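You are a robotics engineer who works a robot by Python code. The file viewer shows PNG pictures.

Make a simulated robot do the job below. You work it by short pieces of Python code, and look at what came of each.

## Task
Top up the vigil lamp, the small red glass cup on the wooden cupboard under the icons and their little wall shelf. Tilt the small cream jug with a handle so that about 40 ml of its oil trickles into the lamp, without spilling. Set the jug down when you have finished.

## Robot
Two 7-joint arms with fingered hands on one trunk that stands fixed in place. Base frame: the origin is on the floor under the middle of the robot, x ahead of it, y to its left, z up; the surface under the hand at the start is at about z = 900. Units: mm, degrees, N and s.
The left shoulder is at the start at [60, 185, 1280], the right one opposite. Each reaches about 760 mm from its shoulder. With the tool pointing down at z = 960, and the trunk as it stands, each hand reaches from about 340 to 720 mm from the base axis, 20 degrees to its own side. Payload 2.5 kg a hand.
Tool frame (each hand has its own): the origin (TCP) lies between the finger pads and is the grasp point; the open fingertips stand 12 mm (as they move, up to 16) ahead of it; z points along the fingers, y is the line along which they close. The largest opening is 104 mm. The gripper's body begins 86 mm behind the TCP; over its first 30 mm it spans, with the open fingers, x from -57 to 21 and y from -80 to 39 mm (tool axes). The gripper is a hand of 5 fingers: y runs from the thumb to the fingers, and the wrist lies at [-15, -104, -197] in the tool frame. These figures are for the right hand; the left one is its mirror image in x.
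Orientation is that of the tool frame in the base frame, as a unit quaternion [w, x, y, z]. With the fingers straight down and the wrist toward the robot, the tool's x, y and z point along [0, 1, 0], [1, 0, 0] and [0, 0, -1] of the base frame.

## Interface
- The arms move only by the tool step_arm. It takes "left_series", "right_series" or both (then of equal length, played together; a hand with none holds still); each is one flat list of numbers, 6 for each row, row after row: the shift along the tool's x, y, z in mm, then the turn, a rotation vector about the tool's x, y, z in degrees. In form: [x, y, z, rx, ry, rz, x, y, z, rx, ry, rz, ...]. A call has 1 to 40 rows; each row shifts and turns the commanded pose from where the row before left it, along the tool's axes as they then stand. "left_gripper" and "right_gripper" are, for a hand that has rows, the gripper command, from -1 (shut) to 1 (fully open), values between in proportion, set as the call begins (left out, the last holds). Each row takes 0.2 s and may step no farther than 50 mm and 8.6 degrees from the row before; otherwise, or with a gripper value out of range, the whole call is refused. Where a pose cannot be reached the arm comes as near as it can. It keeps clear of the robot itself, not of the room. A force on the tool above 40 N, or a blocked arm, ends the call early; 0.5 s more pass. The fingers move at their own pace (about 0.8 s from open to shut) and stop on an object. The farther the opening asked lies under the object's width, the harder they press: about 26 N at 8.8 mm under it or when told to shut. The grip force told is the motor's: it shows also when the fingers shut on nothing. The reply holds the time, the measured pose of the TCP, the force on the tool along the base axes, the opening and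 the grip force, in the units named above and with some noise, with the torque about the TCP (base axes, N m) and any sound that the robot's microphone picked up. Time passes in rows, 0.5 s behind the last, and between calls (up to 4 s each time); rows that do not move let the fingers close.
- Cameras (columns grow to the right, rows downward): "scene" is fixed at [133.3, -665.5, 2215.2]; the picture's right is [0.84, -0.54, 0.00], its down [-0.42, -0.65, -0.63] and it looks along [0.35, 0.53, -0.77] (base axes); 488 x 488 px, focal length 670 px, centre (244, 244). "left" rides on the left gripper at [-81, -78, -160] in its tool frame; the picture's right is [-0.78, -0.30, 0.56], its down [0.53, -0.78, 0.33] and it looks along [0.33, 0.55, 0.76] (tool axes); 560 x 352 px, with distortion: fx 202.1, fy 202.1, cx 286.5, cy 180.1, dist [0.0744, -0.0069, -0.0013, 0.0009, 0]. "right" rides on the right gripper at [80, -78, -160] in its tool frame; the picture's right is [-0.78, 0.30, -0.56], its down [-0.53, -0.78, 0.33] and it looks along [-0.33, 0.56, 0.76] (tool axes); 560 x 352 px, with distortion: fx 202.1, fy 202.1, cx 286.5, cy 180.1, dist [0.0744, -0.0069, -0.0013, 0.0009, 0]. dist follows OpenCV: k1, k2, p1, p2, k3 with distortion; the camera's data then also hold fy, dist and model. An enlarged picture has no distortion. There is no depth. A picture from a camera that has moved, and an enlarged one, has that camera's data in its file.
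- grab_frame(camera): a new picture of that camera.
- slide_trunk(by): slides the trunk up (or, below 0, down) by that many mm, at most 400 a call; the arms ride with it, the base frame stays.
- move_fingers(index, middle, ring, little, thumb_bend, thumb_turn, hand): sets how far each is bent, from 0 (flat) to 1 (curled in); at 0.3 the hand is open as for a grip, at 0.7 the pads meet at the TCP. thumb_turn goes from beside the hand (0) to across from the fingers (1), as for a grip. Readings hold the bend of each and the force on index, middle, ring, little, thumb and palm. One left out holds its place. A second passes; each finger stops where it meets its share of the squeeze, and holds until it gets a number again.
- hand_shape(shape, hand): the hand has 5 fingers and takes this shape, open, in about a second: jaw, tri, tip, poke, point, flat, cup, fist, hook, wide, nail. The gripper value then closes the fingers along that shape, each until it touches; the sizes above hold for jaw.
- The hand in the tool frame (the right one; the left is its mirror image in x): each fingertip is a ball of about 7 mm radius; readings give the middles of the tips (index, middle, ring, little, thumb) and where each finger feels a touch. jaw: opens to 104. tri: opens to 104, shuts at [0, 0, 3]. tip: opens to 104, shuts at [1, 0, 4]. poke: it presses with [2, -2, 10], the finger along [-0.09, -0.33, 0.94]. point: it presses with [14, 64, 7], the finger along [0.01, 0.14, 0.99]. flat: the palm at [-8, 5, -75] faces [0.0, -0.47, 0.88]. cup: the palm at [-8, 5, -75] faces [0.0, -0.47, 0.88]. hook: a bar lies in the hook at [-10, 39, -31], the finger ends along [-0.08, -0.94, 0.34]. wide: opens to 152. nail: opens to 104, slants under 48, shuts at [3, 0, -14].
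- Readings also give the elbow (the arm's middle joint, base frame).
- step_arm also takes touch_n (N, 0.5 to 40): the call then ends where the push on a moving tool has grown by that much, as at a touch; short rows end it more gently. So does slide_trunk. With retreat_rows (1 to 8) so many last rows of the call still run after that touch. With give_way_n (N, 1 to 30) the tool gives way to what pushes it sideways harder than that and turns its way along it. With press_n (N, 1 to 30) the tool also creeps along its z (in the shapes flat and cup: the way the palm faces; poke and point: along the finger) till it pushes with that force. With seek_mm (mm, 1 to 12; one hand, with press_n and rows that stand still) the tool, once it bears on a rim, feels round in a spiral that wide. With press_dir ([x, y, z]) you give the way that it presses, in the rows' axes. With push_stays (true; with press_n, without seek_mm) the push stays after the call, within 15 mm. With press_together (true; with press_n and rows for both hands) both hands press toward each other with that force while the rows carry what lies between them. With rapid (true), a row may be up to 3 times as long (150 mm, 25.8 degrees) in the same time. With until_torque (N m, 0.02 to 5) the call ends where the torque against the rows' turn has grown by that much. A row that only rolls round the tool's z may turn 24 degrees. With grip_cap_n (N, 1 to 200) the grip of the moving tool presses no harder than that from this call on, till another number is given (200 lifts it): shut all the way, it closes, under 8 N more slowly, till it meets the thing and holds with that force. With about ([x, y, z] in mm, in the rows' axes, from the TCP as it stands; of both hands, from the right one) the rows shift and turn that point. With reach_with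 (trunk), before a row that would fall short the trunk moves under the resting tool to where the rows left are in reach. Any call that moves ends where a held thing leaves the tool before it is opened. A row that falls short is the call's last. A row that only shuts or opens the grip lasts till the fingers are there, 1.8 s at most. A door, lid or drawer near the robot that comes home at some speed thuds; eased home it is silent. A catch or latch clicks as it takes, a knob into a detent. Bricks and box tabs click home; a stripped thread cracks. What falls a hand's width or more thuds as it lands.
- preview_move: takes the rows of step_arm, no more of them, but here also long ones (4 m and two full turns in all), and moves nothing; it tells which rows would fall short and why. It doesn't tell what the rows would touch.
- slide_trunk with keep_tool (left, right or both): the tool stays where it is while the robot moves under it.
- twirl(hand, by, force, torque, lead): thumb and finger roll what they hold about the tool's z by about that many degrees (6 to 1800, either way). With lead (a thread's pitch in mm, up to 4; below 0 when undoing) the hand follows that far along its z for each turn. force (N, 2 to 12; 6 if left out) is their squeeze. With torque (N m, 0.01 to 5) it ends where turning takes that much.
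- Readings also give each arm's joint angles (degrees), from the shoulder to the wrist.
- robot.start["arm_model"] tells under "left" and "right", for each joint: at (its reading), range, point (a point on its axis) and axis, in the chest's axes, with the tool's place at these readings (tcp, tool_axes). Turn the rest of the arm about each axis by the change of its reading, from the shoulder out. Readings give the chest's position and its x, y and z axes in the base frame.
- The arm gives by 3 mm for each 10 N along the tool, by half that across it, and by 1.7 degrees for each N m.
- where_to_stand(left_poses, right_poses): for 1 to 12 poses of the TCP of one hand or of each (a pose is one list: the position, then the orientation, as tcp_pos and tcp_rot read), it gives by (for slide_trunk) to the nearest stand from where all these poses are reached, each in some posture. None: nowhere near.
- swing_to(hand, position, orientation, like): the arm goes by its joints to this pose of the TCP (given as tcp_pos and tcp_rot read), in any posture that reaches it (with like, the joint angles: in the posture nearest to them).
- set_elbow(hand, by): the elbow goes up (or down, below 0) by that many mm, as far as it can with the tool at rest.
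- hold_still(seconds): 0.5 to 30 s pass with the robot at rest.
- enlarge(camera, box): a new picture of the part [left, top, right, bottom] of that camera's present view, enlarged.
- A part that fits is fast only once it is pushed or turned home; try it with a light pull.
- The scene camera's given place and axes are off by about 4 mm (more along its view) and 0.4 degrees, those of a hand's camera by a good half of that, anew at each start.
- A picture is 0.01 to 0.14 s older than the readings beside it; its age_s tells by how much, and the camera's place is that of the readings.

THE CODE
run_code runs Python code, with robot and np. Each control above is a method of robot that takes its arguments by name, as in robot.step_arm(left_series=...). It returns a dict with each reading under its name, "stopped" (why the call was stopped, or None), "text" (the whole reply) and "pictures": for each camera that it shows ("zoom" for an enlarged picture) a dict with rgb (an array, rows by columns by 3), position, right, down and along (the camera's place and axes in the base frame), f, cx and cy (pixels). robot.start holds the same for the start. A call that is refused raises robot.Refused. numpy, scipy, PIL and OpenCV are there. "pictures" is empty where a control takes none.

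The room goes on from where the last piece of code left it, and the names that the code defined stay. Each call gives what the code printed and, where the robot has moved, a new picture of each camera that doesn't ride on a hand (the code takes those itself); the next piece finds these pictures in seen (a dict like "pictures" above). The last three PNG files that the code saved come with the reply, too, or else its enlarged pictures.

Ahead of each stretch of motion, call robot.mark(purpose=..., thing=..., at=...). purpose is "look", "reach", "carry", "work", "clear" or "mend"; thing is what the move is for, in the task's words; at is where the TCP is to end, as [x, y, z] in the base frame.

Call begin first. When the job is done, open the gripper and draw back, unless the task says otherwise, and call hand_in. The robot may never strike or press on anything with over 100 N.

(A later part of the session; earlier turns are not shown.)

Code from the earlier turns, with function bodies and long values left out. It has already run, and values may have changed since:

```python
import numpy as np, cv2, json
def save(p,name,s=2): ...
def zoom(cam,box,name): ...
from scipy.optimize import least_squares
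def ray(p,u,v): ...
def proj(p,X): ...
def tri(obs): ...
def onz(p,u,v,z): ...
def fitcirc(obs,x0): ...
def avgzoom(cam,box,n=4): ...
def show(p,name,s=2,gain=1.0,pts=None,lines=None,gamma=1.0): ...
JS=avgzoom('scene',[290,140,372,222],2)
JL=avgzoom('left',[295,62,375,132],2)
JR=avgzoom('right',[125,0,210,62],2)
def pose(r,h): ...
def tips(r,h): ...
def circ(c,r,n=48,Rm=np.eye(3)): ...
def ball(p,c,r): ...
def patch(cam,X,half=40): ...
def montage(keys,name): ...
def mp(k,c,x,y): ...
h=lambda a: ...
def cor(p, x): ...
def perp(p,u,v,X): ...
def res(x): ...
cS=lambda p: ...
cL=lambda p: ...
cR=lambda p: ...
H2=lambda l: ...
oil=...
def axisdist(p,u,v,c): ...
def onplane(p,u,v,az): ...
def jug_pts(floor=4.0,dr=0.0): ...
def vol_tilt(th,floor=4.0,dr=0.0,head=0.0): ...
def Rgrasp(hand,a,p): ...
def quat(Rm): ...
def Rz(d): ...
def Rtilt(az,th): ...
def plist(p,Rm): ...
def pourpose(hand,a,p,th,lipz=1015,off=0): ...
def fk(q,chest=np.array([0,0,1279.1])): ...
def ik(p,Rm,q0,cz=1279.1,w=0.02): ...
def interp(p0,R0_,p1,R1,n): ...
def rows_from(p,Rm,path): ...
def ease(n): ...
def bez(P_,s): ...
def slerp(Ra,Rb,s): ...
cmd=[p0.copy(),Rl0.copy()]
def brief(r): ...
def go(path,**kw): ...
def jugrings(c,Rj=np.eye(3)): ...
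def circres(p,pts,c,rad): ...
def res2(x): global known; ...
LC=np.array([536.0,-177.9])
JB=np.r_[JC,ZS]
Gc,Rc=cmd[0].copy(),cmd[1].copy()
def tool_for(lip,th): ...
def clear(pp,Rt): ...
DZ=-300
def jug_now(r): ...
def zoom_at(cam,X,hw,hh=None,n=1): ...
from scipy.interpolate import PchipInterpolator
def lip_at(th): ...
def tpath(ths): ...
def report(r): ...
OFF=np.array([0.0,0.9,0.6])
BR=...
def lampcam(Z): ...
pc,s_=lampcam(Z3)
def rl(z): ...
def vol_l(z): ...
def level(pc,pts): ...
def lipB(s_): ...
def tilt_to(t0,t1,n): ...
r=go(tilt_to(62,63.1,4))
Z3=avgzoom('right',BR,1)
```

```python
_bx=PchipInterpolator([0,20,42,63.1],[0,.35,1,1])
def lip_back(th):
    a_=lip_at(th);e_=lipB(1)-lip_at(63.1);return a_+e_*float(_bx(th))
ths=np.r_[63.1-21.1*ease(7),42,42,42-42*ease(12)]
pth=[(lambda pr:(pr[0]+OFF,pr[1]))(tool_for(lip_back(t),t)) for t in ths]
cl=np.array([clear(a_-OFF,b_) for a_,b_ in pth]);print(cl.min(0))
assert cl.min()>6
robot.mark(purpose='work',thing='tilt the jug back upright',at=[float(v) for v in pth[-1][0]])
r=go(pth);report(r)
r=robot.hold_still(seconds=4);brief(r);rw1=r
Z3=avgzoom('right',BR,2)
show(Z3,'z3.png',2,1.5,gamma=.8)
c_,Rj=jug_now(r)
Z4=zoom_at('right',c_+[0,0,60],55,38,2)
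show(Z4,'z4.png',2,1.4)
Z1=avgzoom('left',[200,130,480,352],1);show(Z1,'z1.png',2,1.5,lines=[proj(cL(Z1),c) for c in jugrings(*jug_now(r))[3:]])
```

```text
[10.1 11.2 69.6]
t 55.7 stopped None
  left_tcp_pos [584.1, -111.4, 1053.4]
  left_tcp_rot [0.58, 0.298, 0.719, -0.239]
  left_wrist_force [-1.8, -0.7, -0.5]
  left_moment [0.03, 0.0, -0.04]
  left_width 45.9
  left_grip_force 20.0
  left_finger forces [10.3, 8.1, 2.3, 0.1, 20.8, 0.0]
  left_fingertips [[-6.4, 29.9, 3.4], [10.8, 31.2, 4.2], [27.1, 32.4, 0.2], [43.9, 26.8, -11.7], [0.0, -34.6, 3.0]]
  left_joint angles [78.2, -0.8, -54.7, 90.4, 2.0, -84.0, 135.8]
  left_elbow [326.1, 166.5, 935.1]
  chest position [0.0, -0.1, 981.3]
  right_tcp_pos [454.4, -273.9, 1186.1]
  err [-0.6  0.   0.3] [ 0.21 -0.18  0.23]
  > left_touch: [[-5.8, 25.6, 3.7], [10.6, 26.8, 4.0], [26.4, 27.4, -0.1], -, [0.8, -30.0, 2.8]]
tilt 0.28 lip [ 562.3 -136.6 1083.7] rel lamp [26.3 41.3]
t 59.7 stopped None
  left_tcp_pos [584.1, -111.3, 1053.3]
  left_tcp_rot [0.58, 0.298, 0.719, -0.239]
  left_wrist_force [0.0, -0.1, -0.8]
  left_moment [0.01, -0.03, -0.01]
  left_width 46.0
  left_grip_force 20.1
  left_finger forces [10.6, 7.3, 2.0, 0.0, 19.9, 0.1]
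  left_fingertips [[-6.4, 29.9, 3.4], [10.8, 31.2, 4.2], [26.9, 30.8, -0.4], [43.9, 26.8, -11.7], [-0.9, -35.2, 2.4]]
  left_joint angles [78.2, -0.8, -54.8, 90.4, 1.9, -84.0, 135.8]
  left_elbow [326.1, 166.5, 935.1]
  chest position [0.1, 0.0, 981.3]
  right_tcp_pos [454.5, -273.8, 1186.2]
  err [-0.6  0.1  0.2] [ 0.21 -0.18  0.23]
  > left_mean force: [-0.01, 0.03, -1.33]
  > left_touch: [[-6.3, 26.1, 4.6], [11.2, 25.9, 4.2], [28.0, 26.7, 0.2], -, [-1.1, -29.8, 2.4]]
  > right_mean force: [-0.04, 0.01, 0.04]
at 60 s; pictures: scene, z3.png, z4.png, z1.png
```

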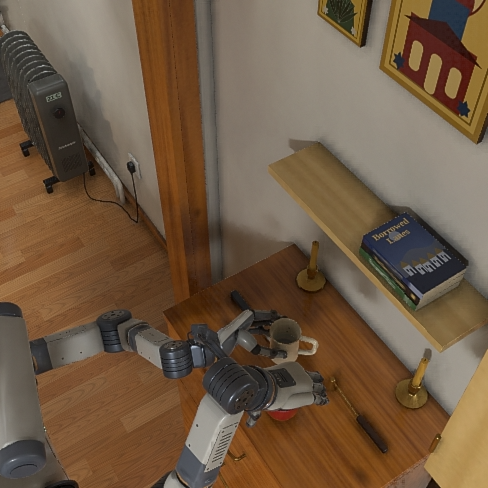

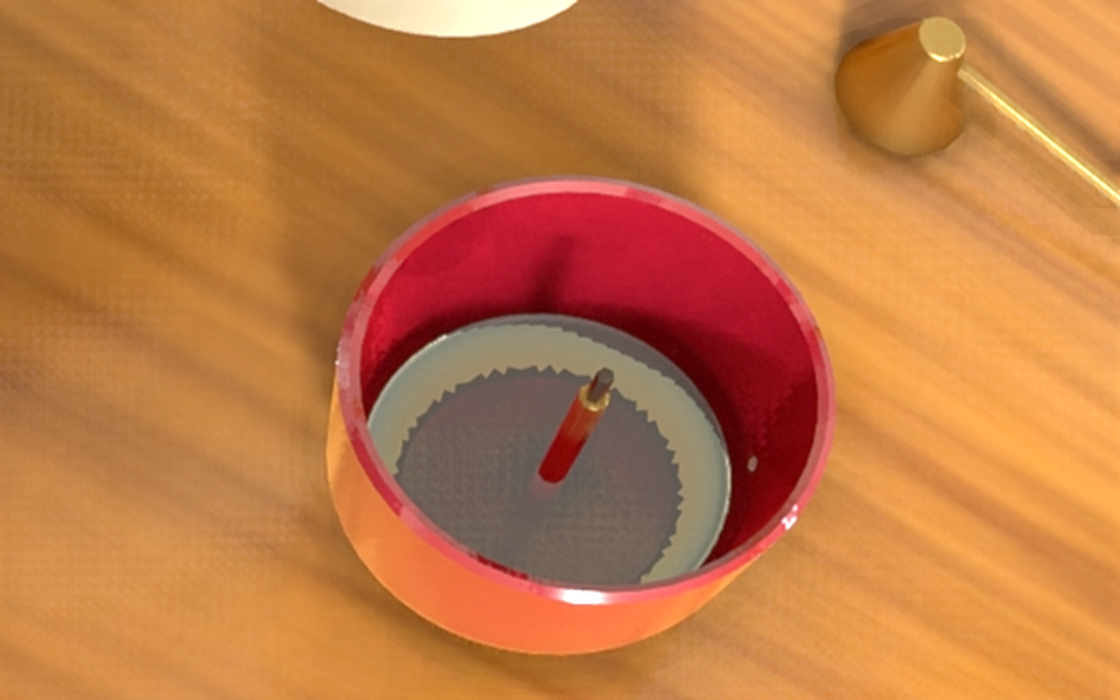

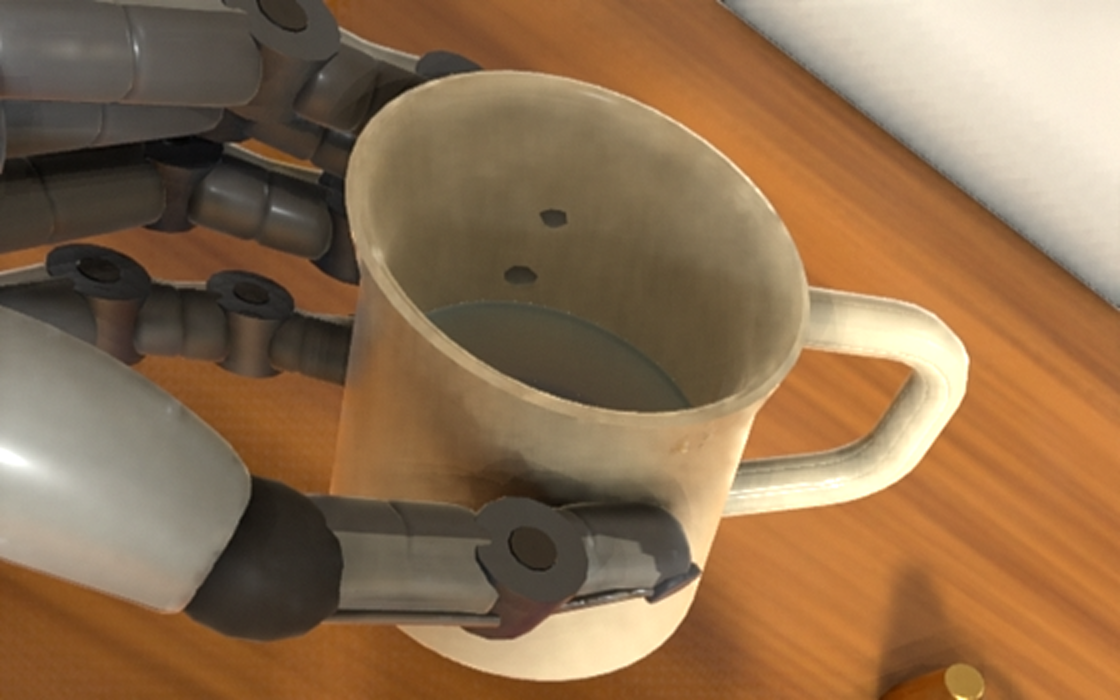

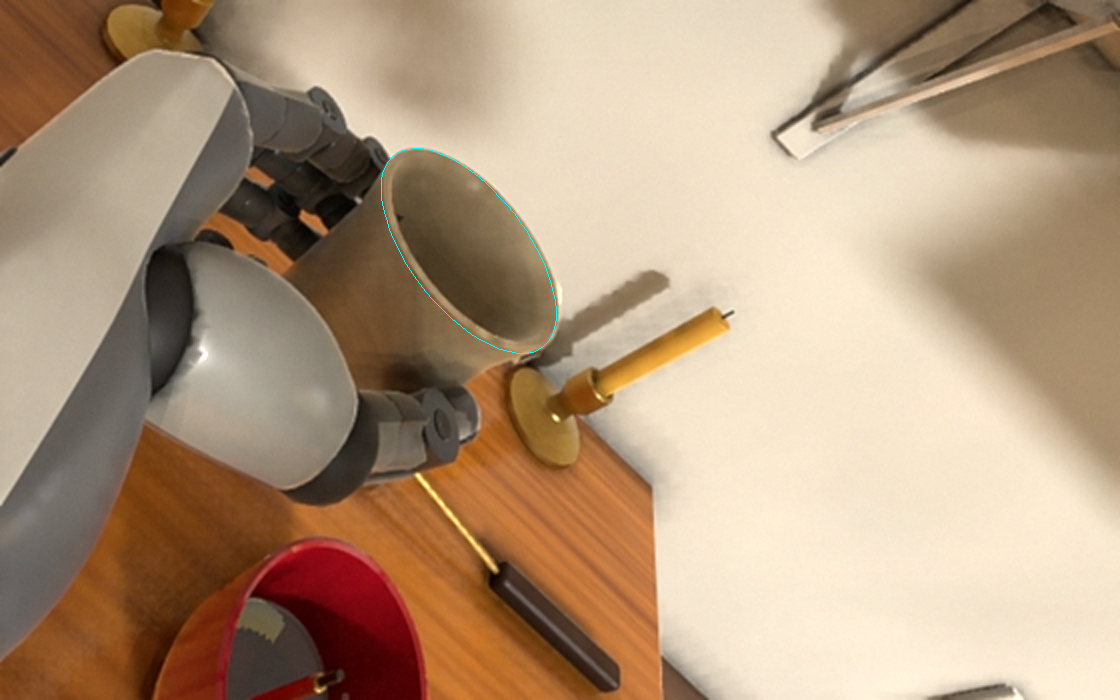

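```python
print('lamp',level(pc,H2([(368,422),(395,375),(460,328),(530,313),(610,326),(685,372),(732,480),(724,530),(699,568)])))
p4=cR(Z4)
rp=H2([(345,190),(375,113),(440,78),(510,70),(620,92),(730,165),(795,255),(809,320),(785,380),(720,413),(640,421),(520,392),(410,315),(360,245)])
s4=least_squares(lambda x:circres(p4,rp,x,31.3),c_+[0,0,85.3]);print('rim',s4.x,c_+[0,0,85.3],s4.fun.round(2))
op=H2([(426,314),(470,303),(520,302),(580,317),(640,353),(691,407)])
rj=lambda d:np.interp(85.3-d,[0,4,66.5],[27.3,27.25,25.65])
s5=least_squares(lambda x:circres(p4,op,s4.x-[0,0,x[0]],rj(x[0])),[48.]);print('depth',s5.x,s5.fun.round(2))
d0=least_squares(lambda x:sum([circres(cc(pp_),o_,np.r_[731.5,-3,1364.9-x[0]],rj(x[0])) for cc,pp_,o_ in [(cS,JS,oil[0][1]),(cL,JL,oil[1][1]),(cR,JR,oil[2][1])]],[]),[33.]).x[0]
print('depth before',d0,'poured',np.pi*rj((d0+s5.x[0])/2)**2*(s5.x[0]-d0)/1000)
```

```text
lamp (np.float64(923.5701096570302), np.float64(37.34552375594392), array([-1.07, -0.61,  0.1 ,  0.46,  0.51,  0.65,  0.1 , -0.01, -0.84]), array([926.56,  30.25]))
rim [ 586.75 -112.98 1082.04] [ 583.03 -112.5  1083.79] [ 0.62  0.4  -0.21 -0.31 -0.06 -0.77 -0.45  0.58  1.07 -0.28 -0.63 -0.5  -0.5   0.05]
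depth [51.03] [-0.06 -0.15  0.14  0.2  -0.22  0.08]
depth before 32.799082439404124 poured 39.43423596698413
at 60 s; pictures: none, as the robot has not moved
```

```python
robot.mark(purpose='carry',thing='small cream jug',at=[float(v) for v in Gc])
r=robot.slide_trunk(by=-DZ)
cmd[0]=cmd[0]-[0,0,DZ];brief(r)
assert r['stopped'] is None
c0=cmd[0].copy();E=Gc+[0.6,0.3,7]
bp=[(bez([c0,c0+[30,20,0],E+[-50,-20,16],E+[0,0,22],E],s_),Rc) for s_ in ease(14)]
print(np.array([b[0] for b in bp]).round(0).tolist())
r=go(bp);report(r)
Z2=avgzoom('scene',[260,125,370,235],1)
show(Z2,'z2.png',2,1.5,lines=[proj(cS(Z2),c) for c in jugrings(*jug_now(r))[::3]])
print(jug_now(r)[0])
```

```text
t 63.9 stopped None
  left_tcp_pos [585.2, -111.3, 1352.9]
  left_tcp_rot [0.58, 0.298, 0.719, -0.239]
  left_wrist_force [0.5, 0.5, -1.4]
  left_moment [0.01, 0.01, -0.03]
  left_width 45.9
  left_grip_force 20.3
  left_finger forces [10.2, 7.8, 2.7, 0.0, 20.7, 0.0]
  left_fingertips [[-6.4, 29.9, 3.4], [10.8, 31.2, 4.2], [26.8, 31.8, 0.3], [43.9, 26.8, -11.7], [-0.3, -35.5, 2.2]]
  left_joint angles [78.3, -0.8, -54.5, 90.3, 2.0, -84.0, 135.6]
  left_elbow [325.2, 165.7, 1235.1]
  chest position [-0.1, 0.6, 1278.0]
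  right_tcp_pos [456.9, -273.7, 1485.6]
  err [ 0.5  0.1 -0.2] [ 0.21 -0.18  0.23]
  > left_touch: [[-5.4, 26.5, 3.8], [10.5, 25.6, 3.8], [27.3, 26.1, -0.2], -, [-0.1, -30.7, 3.3]]
[[586.0, -110.0, 1353.0], [592.0, -106.0, 1353.0], [602.0, -98.0, 1353.0], [616.0, -87.0, 1354.0], [634.0, -72.0, 1355.0], [654.0, -55.0, 1356.0], [676.0, -39.0, 1357.0], [695.0, -25.0, 1357.0], [711.0, -14.0, 1356.0], [722.0, -7.0, 1353.0], [729.0, -4.0, 1350.0], [732.0, -2.0, 1346.0], [733.0, -2.0, 1343.0], [733.0, -2.0, 1341.0]]
t 67.0 stopped None
  left_tcp_pos [733.9, -1.5, 1339.9]
  left_tcp_rot [0.58, 0.298, 0.719, -0.239]
  left_wrist_force [-0.3, -0.9, -1.6]
  left_moment [0.0, 0.01, 0.02]
  left_width 45.9
  left_grip_force 19.5
  left_finger forces [10.4, 6.5, 2.4, 0.1, 19.3, 0.1]
  left_fingertips [[-6.4, 29.9, 3.4], [10.8, 31.2, 4.2], [26.8, 31.8, 0.3], [43.9, 26.8, -11.7], [-0.3, -35.5, 2.2]]
  left_joint angles [81.9, 6.2, -48.4, 57.0, 13.3, -48.7, 121.6]
  left_elbow [328.5, 199.1, 1258.5]
  chest position [-0.2, -0.4, 1282.1]
  right_tcp_pos [455.2, -272.9, 1486.2]
  err [ 0.6  0.4 -1.5] [ 0.21 -0.18  0.23]
  > left_touch: [[-6.1, 25.5, 3.9], [11.1, 26.2, 3.9], [27.1, 25.9, -0.5], -, [0.0, -29.9, 2.7]]
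tilt 0.28 lip [ 712.1  -26.7 1370.2] rel lamp [176.1 151.2]
[ 732.83   -2.7  1285.09]
at 67 s; pictures: scene, z2.png
```

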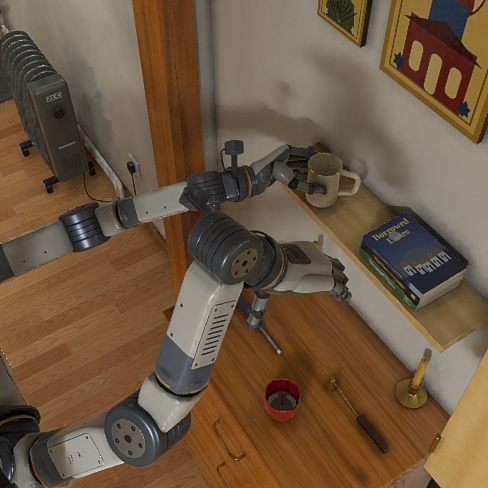

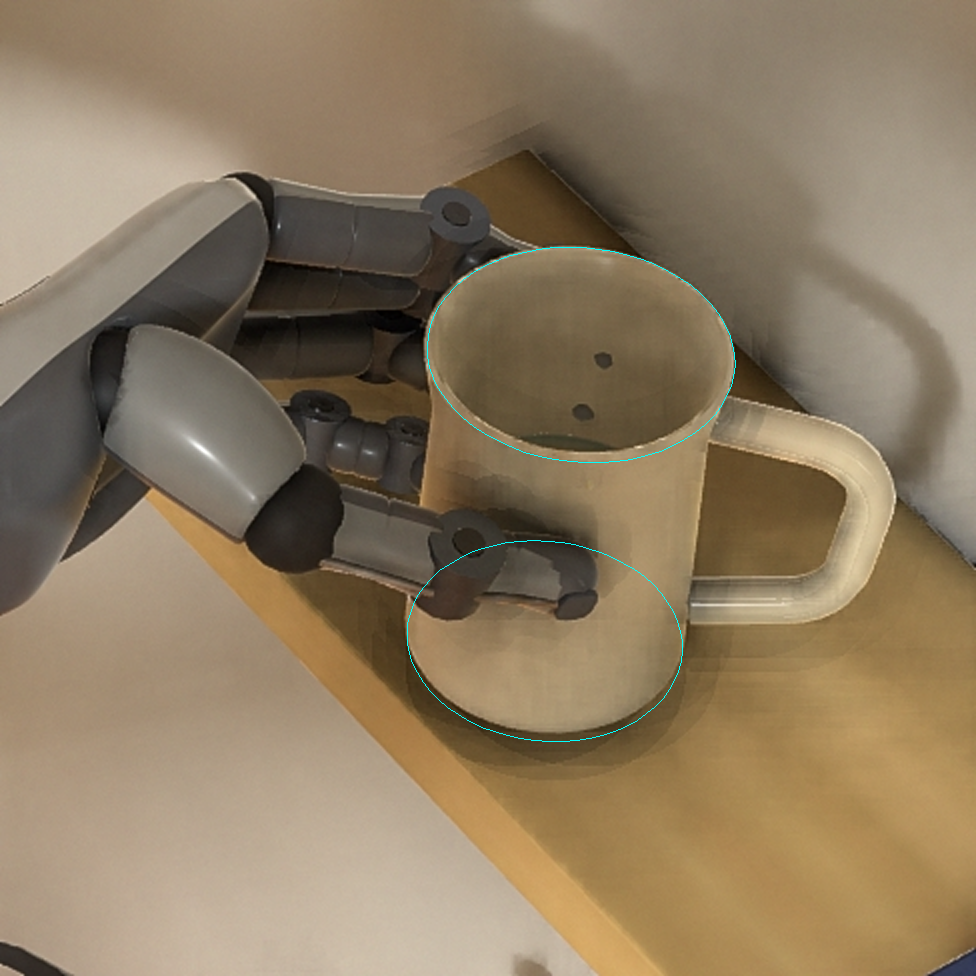

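```python
robot.mark(purpose='carry',thing='small cream jug',at=[float(v) for v in Gc+[1,0.5,0]])
c0=cmd[0].copy()
r=go([(c0-[0,0,d],Rc) for d in (1.5,3,4,5,5.7,6.4,7,7.6)],touch_n=2.5)
print(r['text'][:300])
```

```text
t 69.0 stopped None
  left_tcp_pos [732.2, -2.2, 1335.0]
  left_tcp_rot [0.581, 0.298, 0.719, -0.239]
  left_wrist_force [-0.3, -0.9, 0.6]
  left_moment [0.04, 0.0, -0.05]
  left_width 45.9
  left_grip_force 20.0
  left_finger forces [10.5, 6.4, 2.1, 0.0, 19.5, 0.0]
  left_fingertips [[-6.4, 29.9, 3.4], [10.8, 31.2, 4.2], [26.8, 31.8, 0.3], [43.9, 26.8, -11.7], [-0.3, -35.5, 2.2]]
  left_joint angles [80.7, 6.6, -48.4, 58.1, 12.4, -48.6, 122.2]
  left_elbow [328.5, 201.7, 1252.5]
  chest position [-0.4, -0.5, 1282.1]
  right_tcp_pos [454.9, -272.9, 1486.3]
  err [-1.  -0.3  1.2] [ 0.18 -0.27  0.25]
  > left_touch: [[-5.3, 26.1, 4.0], [11.4, 25.8, 4.1], [27.6, 26.7, 0.5], -, [-0.3, -30.3, 3.1]]
t: 69.0
left_tcp_pos: [732.2, -2.2, 1335.0]
left_tcp_rot: [0.581, 0.298, 0.719, -0.239]
left_wrist_force: [-0.3, -0.9, 0.6]
left_moment: [0.04, 0.0, -0.05]
left_width: 45.9
left_grip_force: 20.0
left_shape: jaw
left_bend: [0.52, 0.52, 0.52, 0.57, 0.53, 1.0]
left_finger forces: [10.5, 6.4, 2.1, 0.0,
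at 69 s; pictures: scene
```

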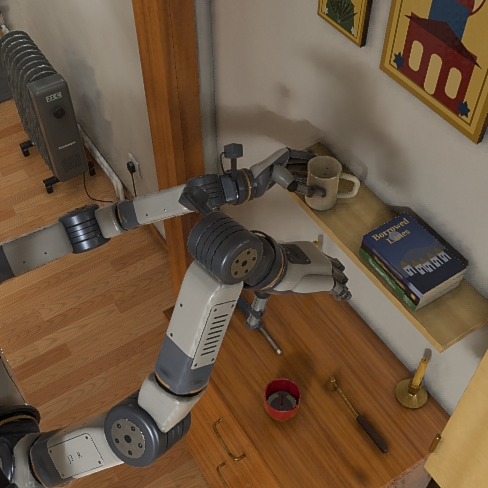

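```python
c0=cmd[0].copy();END=c0-130*Rc[:,2]+[-25,0,15]
robot.mark(purpose='clear',thing='small cream jug',at=[float(v) for v in END])
r=go([(c0,Rc)]*4,left_gripper=1.0)
assert r['left_width']>85
r=go([(bez([c0,c0-85*Rc[:,2],END],s_),Rc) for s_ in ease(10)])
Z2=avgzoom('scene',[260,125,370,235],1)
show(Z2,'z2.png',2,1.5,lines=[proj(cS(Z2),c) for c in jugrings(JB)[::3]])
Z5=avgzoom('scene',[215,325,365,475],1);show(Z5,'z5.png',2,1.4)
Z3=zoom_at('right',np.r_[LC,940],60,40,2);show(Z3,'z3.png',2,1.4)
```

```text
t 74.8 stopped None
  left_tcp_pos [734.7, -0.1, 1333.0]
  left_tcp_rot [0.581, 0.298, 0.719, -0.239]
  left_wrist_force [0.5, -1.0, -0.3]
  left_moment [0.01, 0.02, 0.01]
  left_width 96.9
  left_grip_force 0.1
  left_finger forces [0.0, 0.1, 0.0, 0.0, 0.0, 0.0]
  left_fingertips [[-6.2, 57.9, 3.1], [11.0, 58.3, 3.7], [27.8, 60.3, 0.5], [41.9, 55.5, -17.8], [-1.1, -60.2, 1.4]]
  left_joint angles [80.7, 6.6, -48.4, 58.0, 12.5, -48.6, 122.2]
  left_elbow [328.3, 199.7, 1251.9]
  chest position [-0.4, -0.4, 1282.1]
  right_tcp_pos [454.7, -273.0, 1486.4]
  err [ 1.5  1.8 -0.8] [ 0.18 -0.27  0.25]
  > left_mean force: [-0.04, 0.01, -0.02]
  > right_mean force: [-0.01, 0.03, 0.07]
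t 77.5 stopped None
  left_tcp_pos [619.2, 89.4, 1375.4]
  left_tcp_rot [0.581, 0.298, 0.719, -0.239]
  left_wrist_force [0.3, -0.1, 0.2]
  left_moment [-0.02, 0.01, 0.0]
  left_width 96.9
  left_grip_force 0.0
  left_finger forces [0.1, 0.0, 0.0, 0.1, 0.0, 0.1]
  left_fingertips [[-6.2, 57.9, 3.1], [11.0, 58.3, 3.7], [27.8, 60.3, 0.5], [41.9, 55.5, -17.8], [-0.2, -59.6, 0.8]]
  left_joint angles [73.8, 31.3, -40.7, 101.1, 24.7, -70.9, 121.6]
  left_elbow [292.2, 313.1, 1228.4]
  chest position [-0.3, 0.1, 1282.1]
  right_tcp_pos [454.7, -273.1, 1486.3]
  err [ 0.5  1.2 -1. ] [ 0.18 -0.27  0.25]
at 82 s; pictures: scene, z2.png, z5.png, z3.png
```

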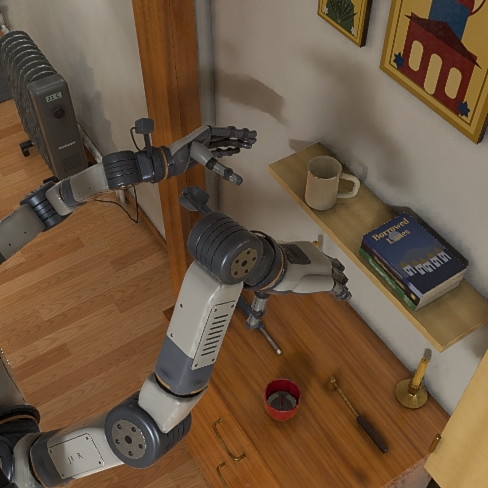

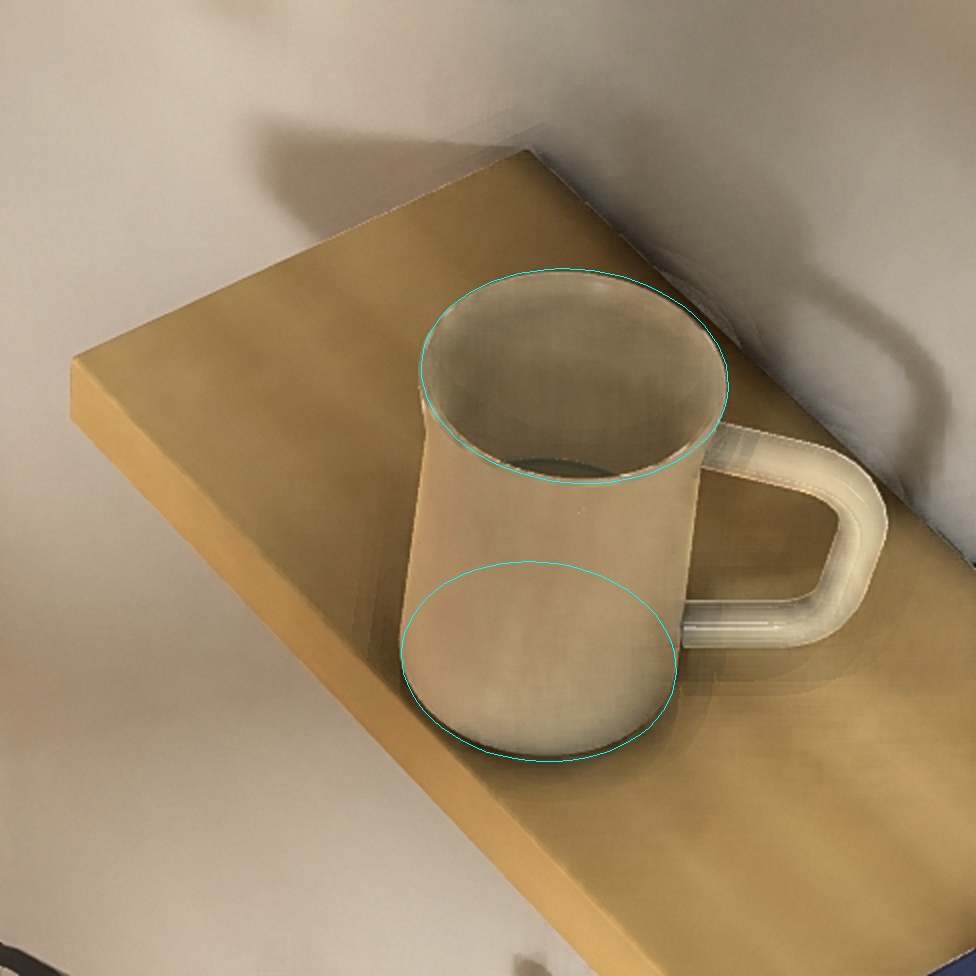

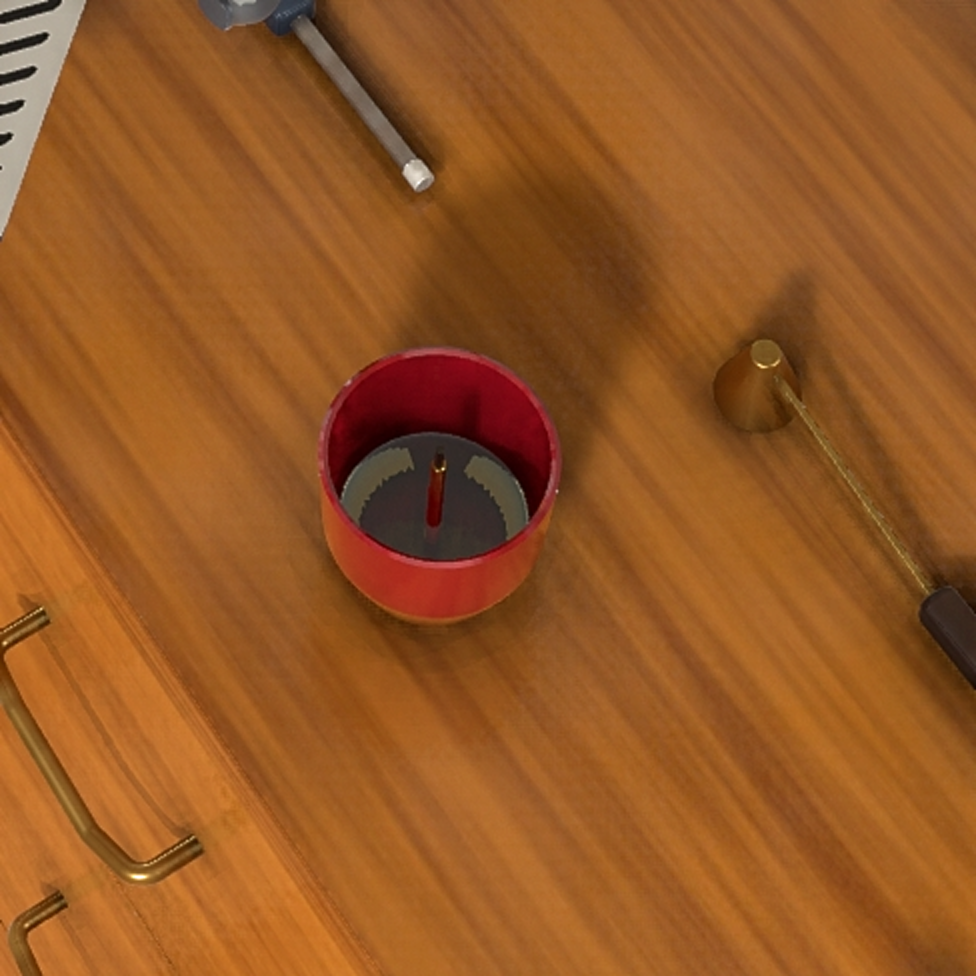

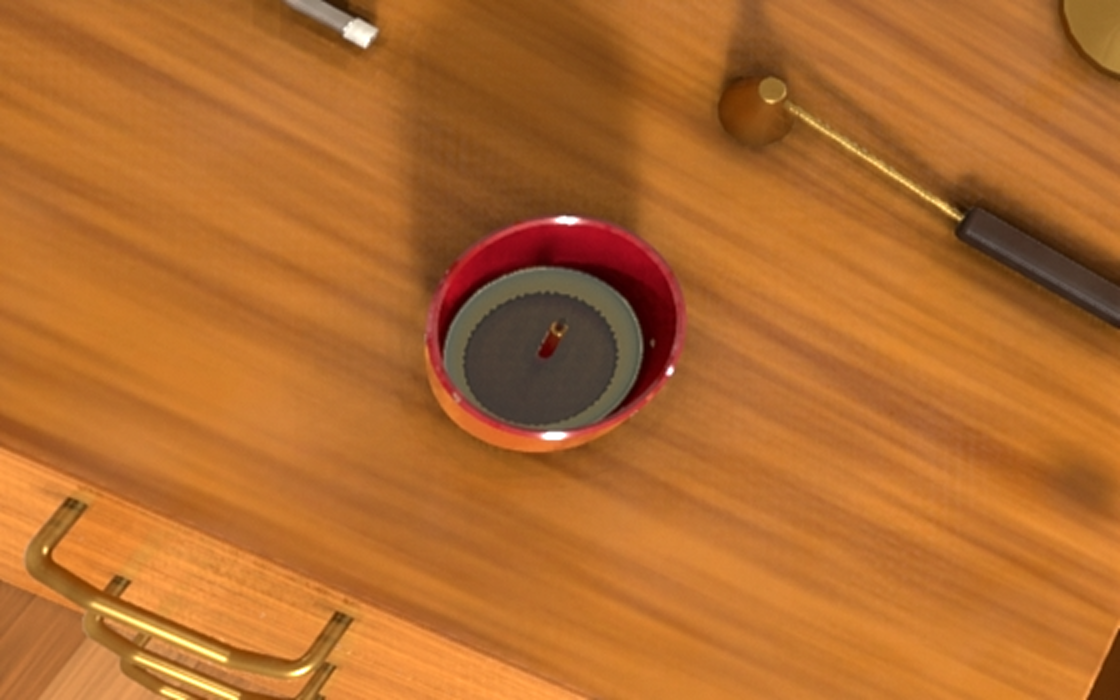

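Request:
hand_in()

```text
Handed in.
```

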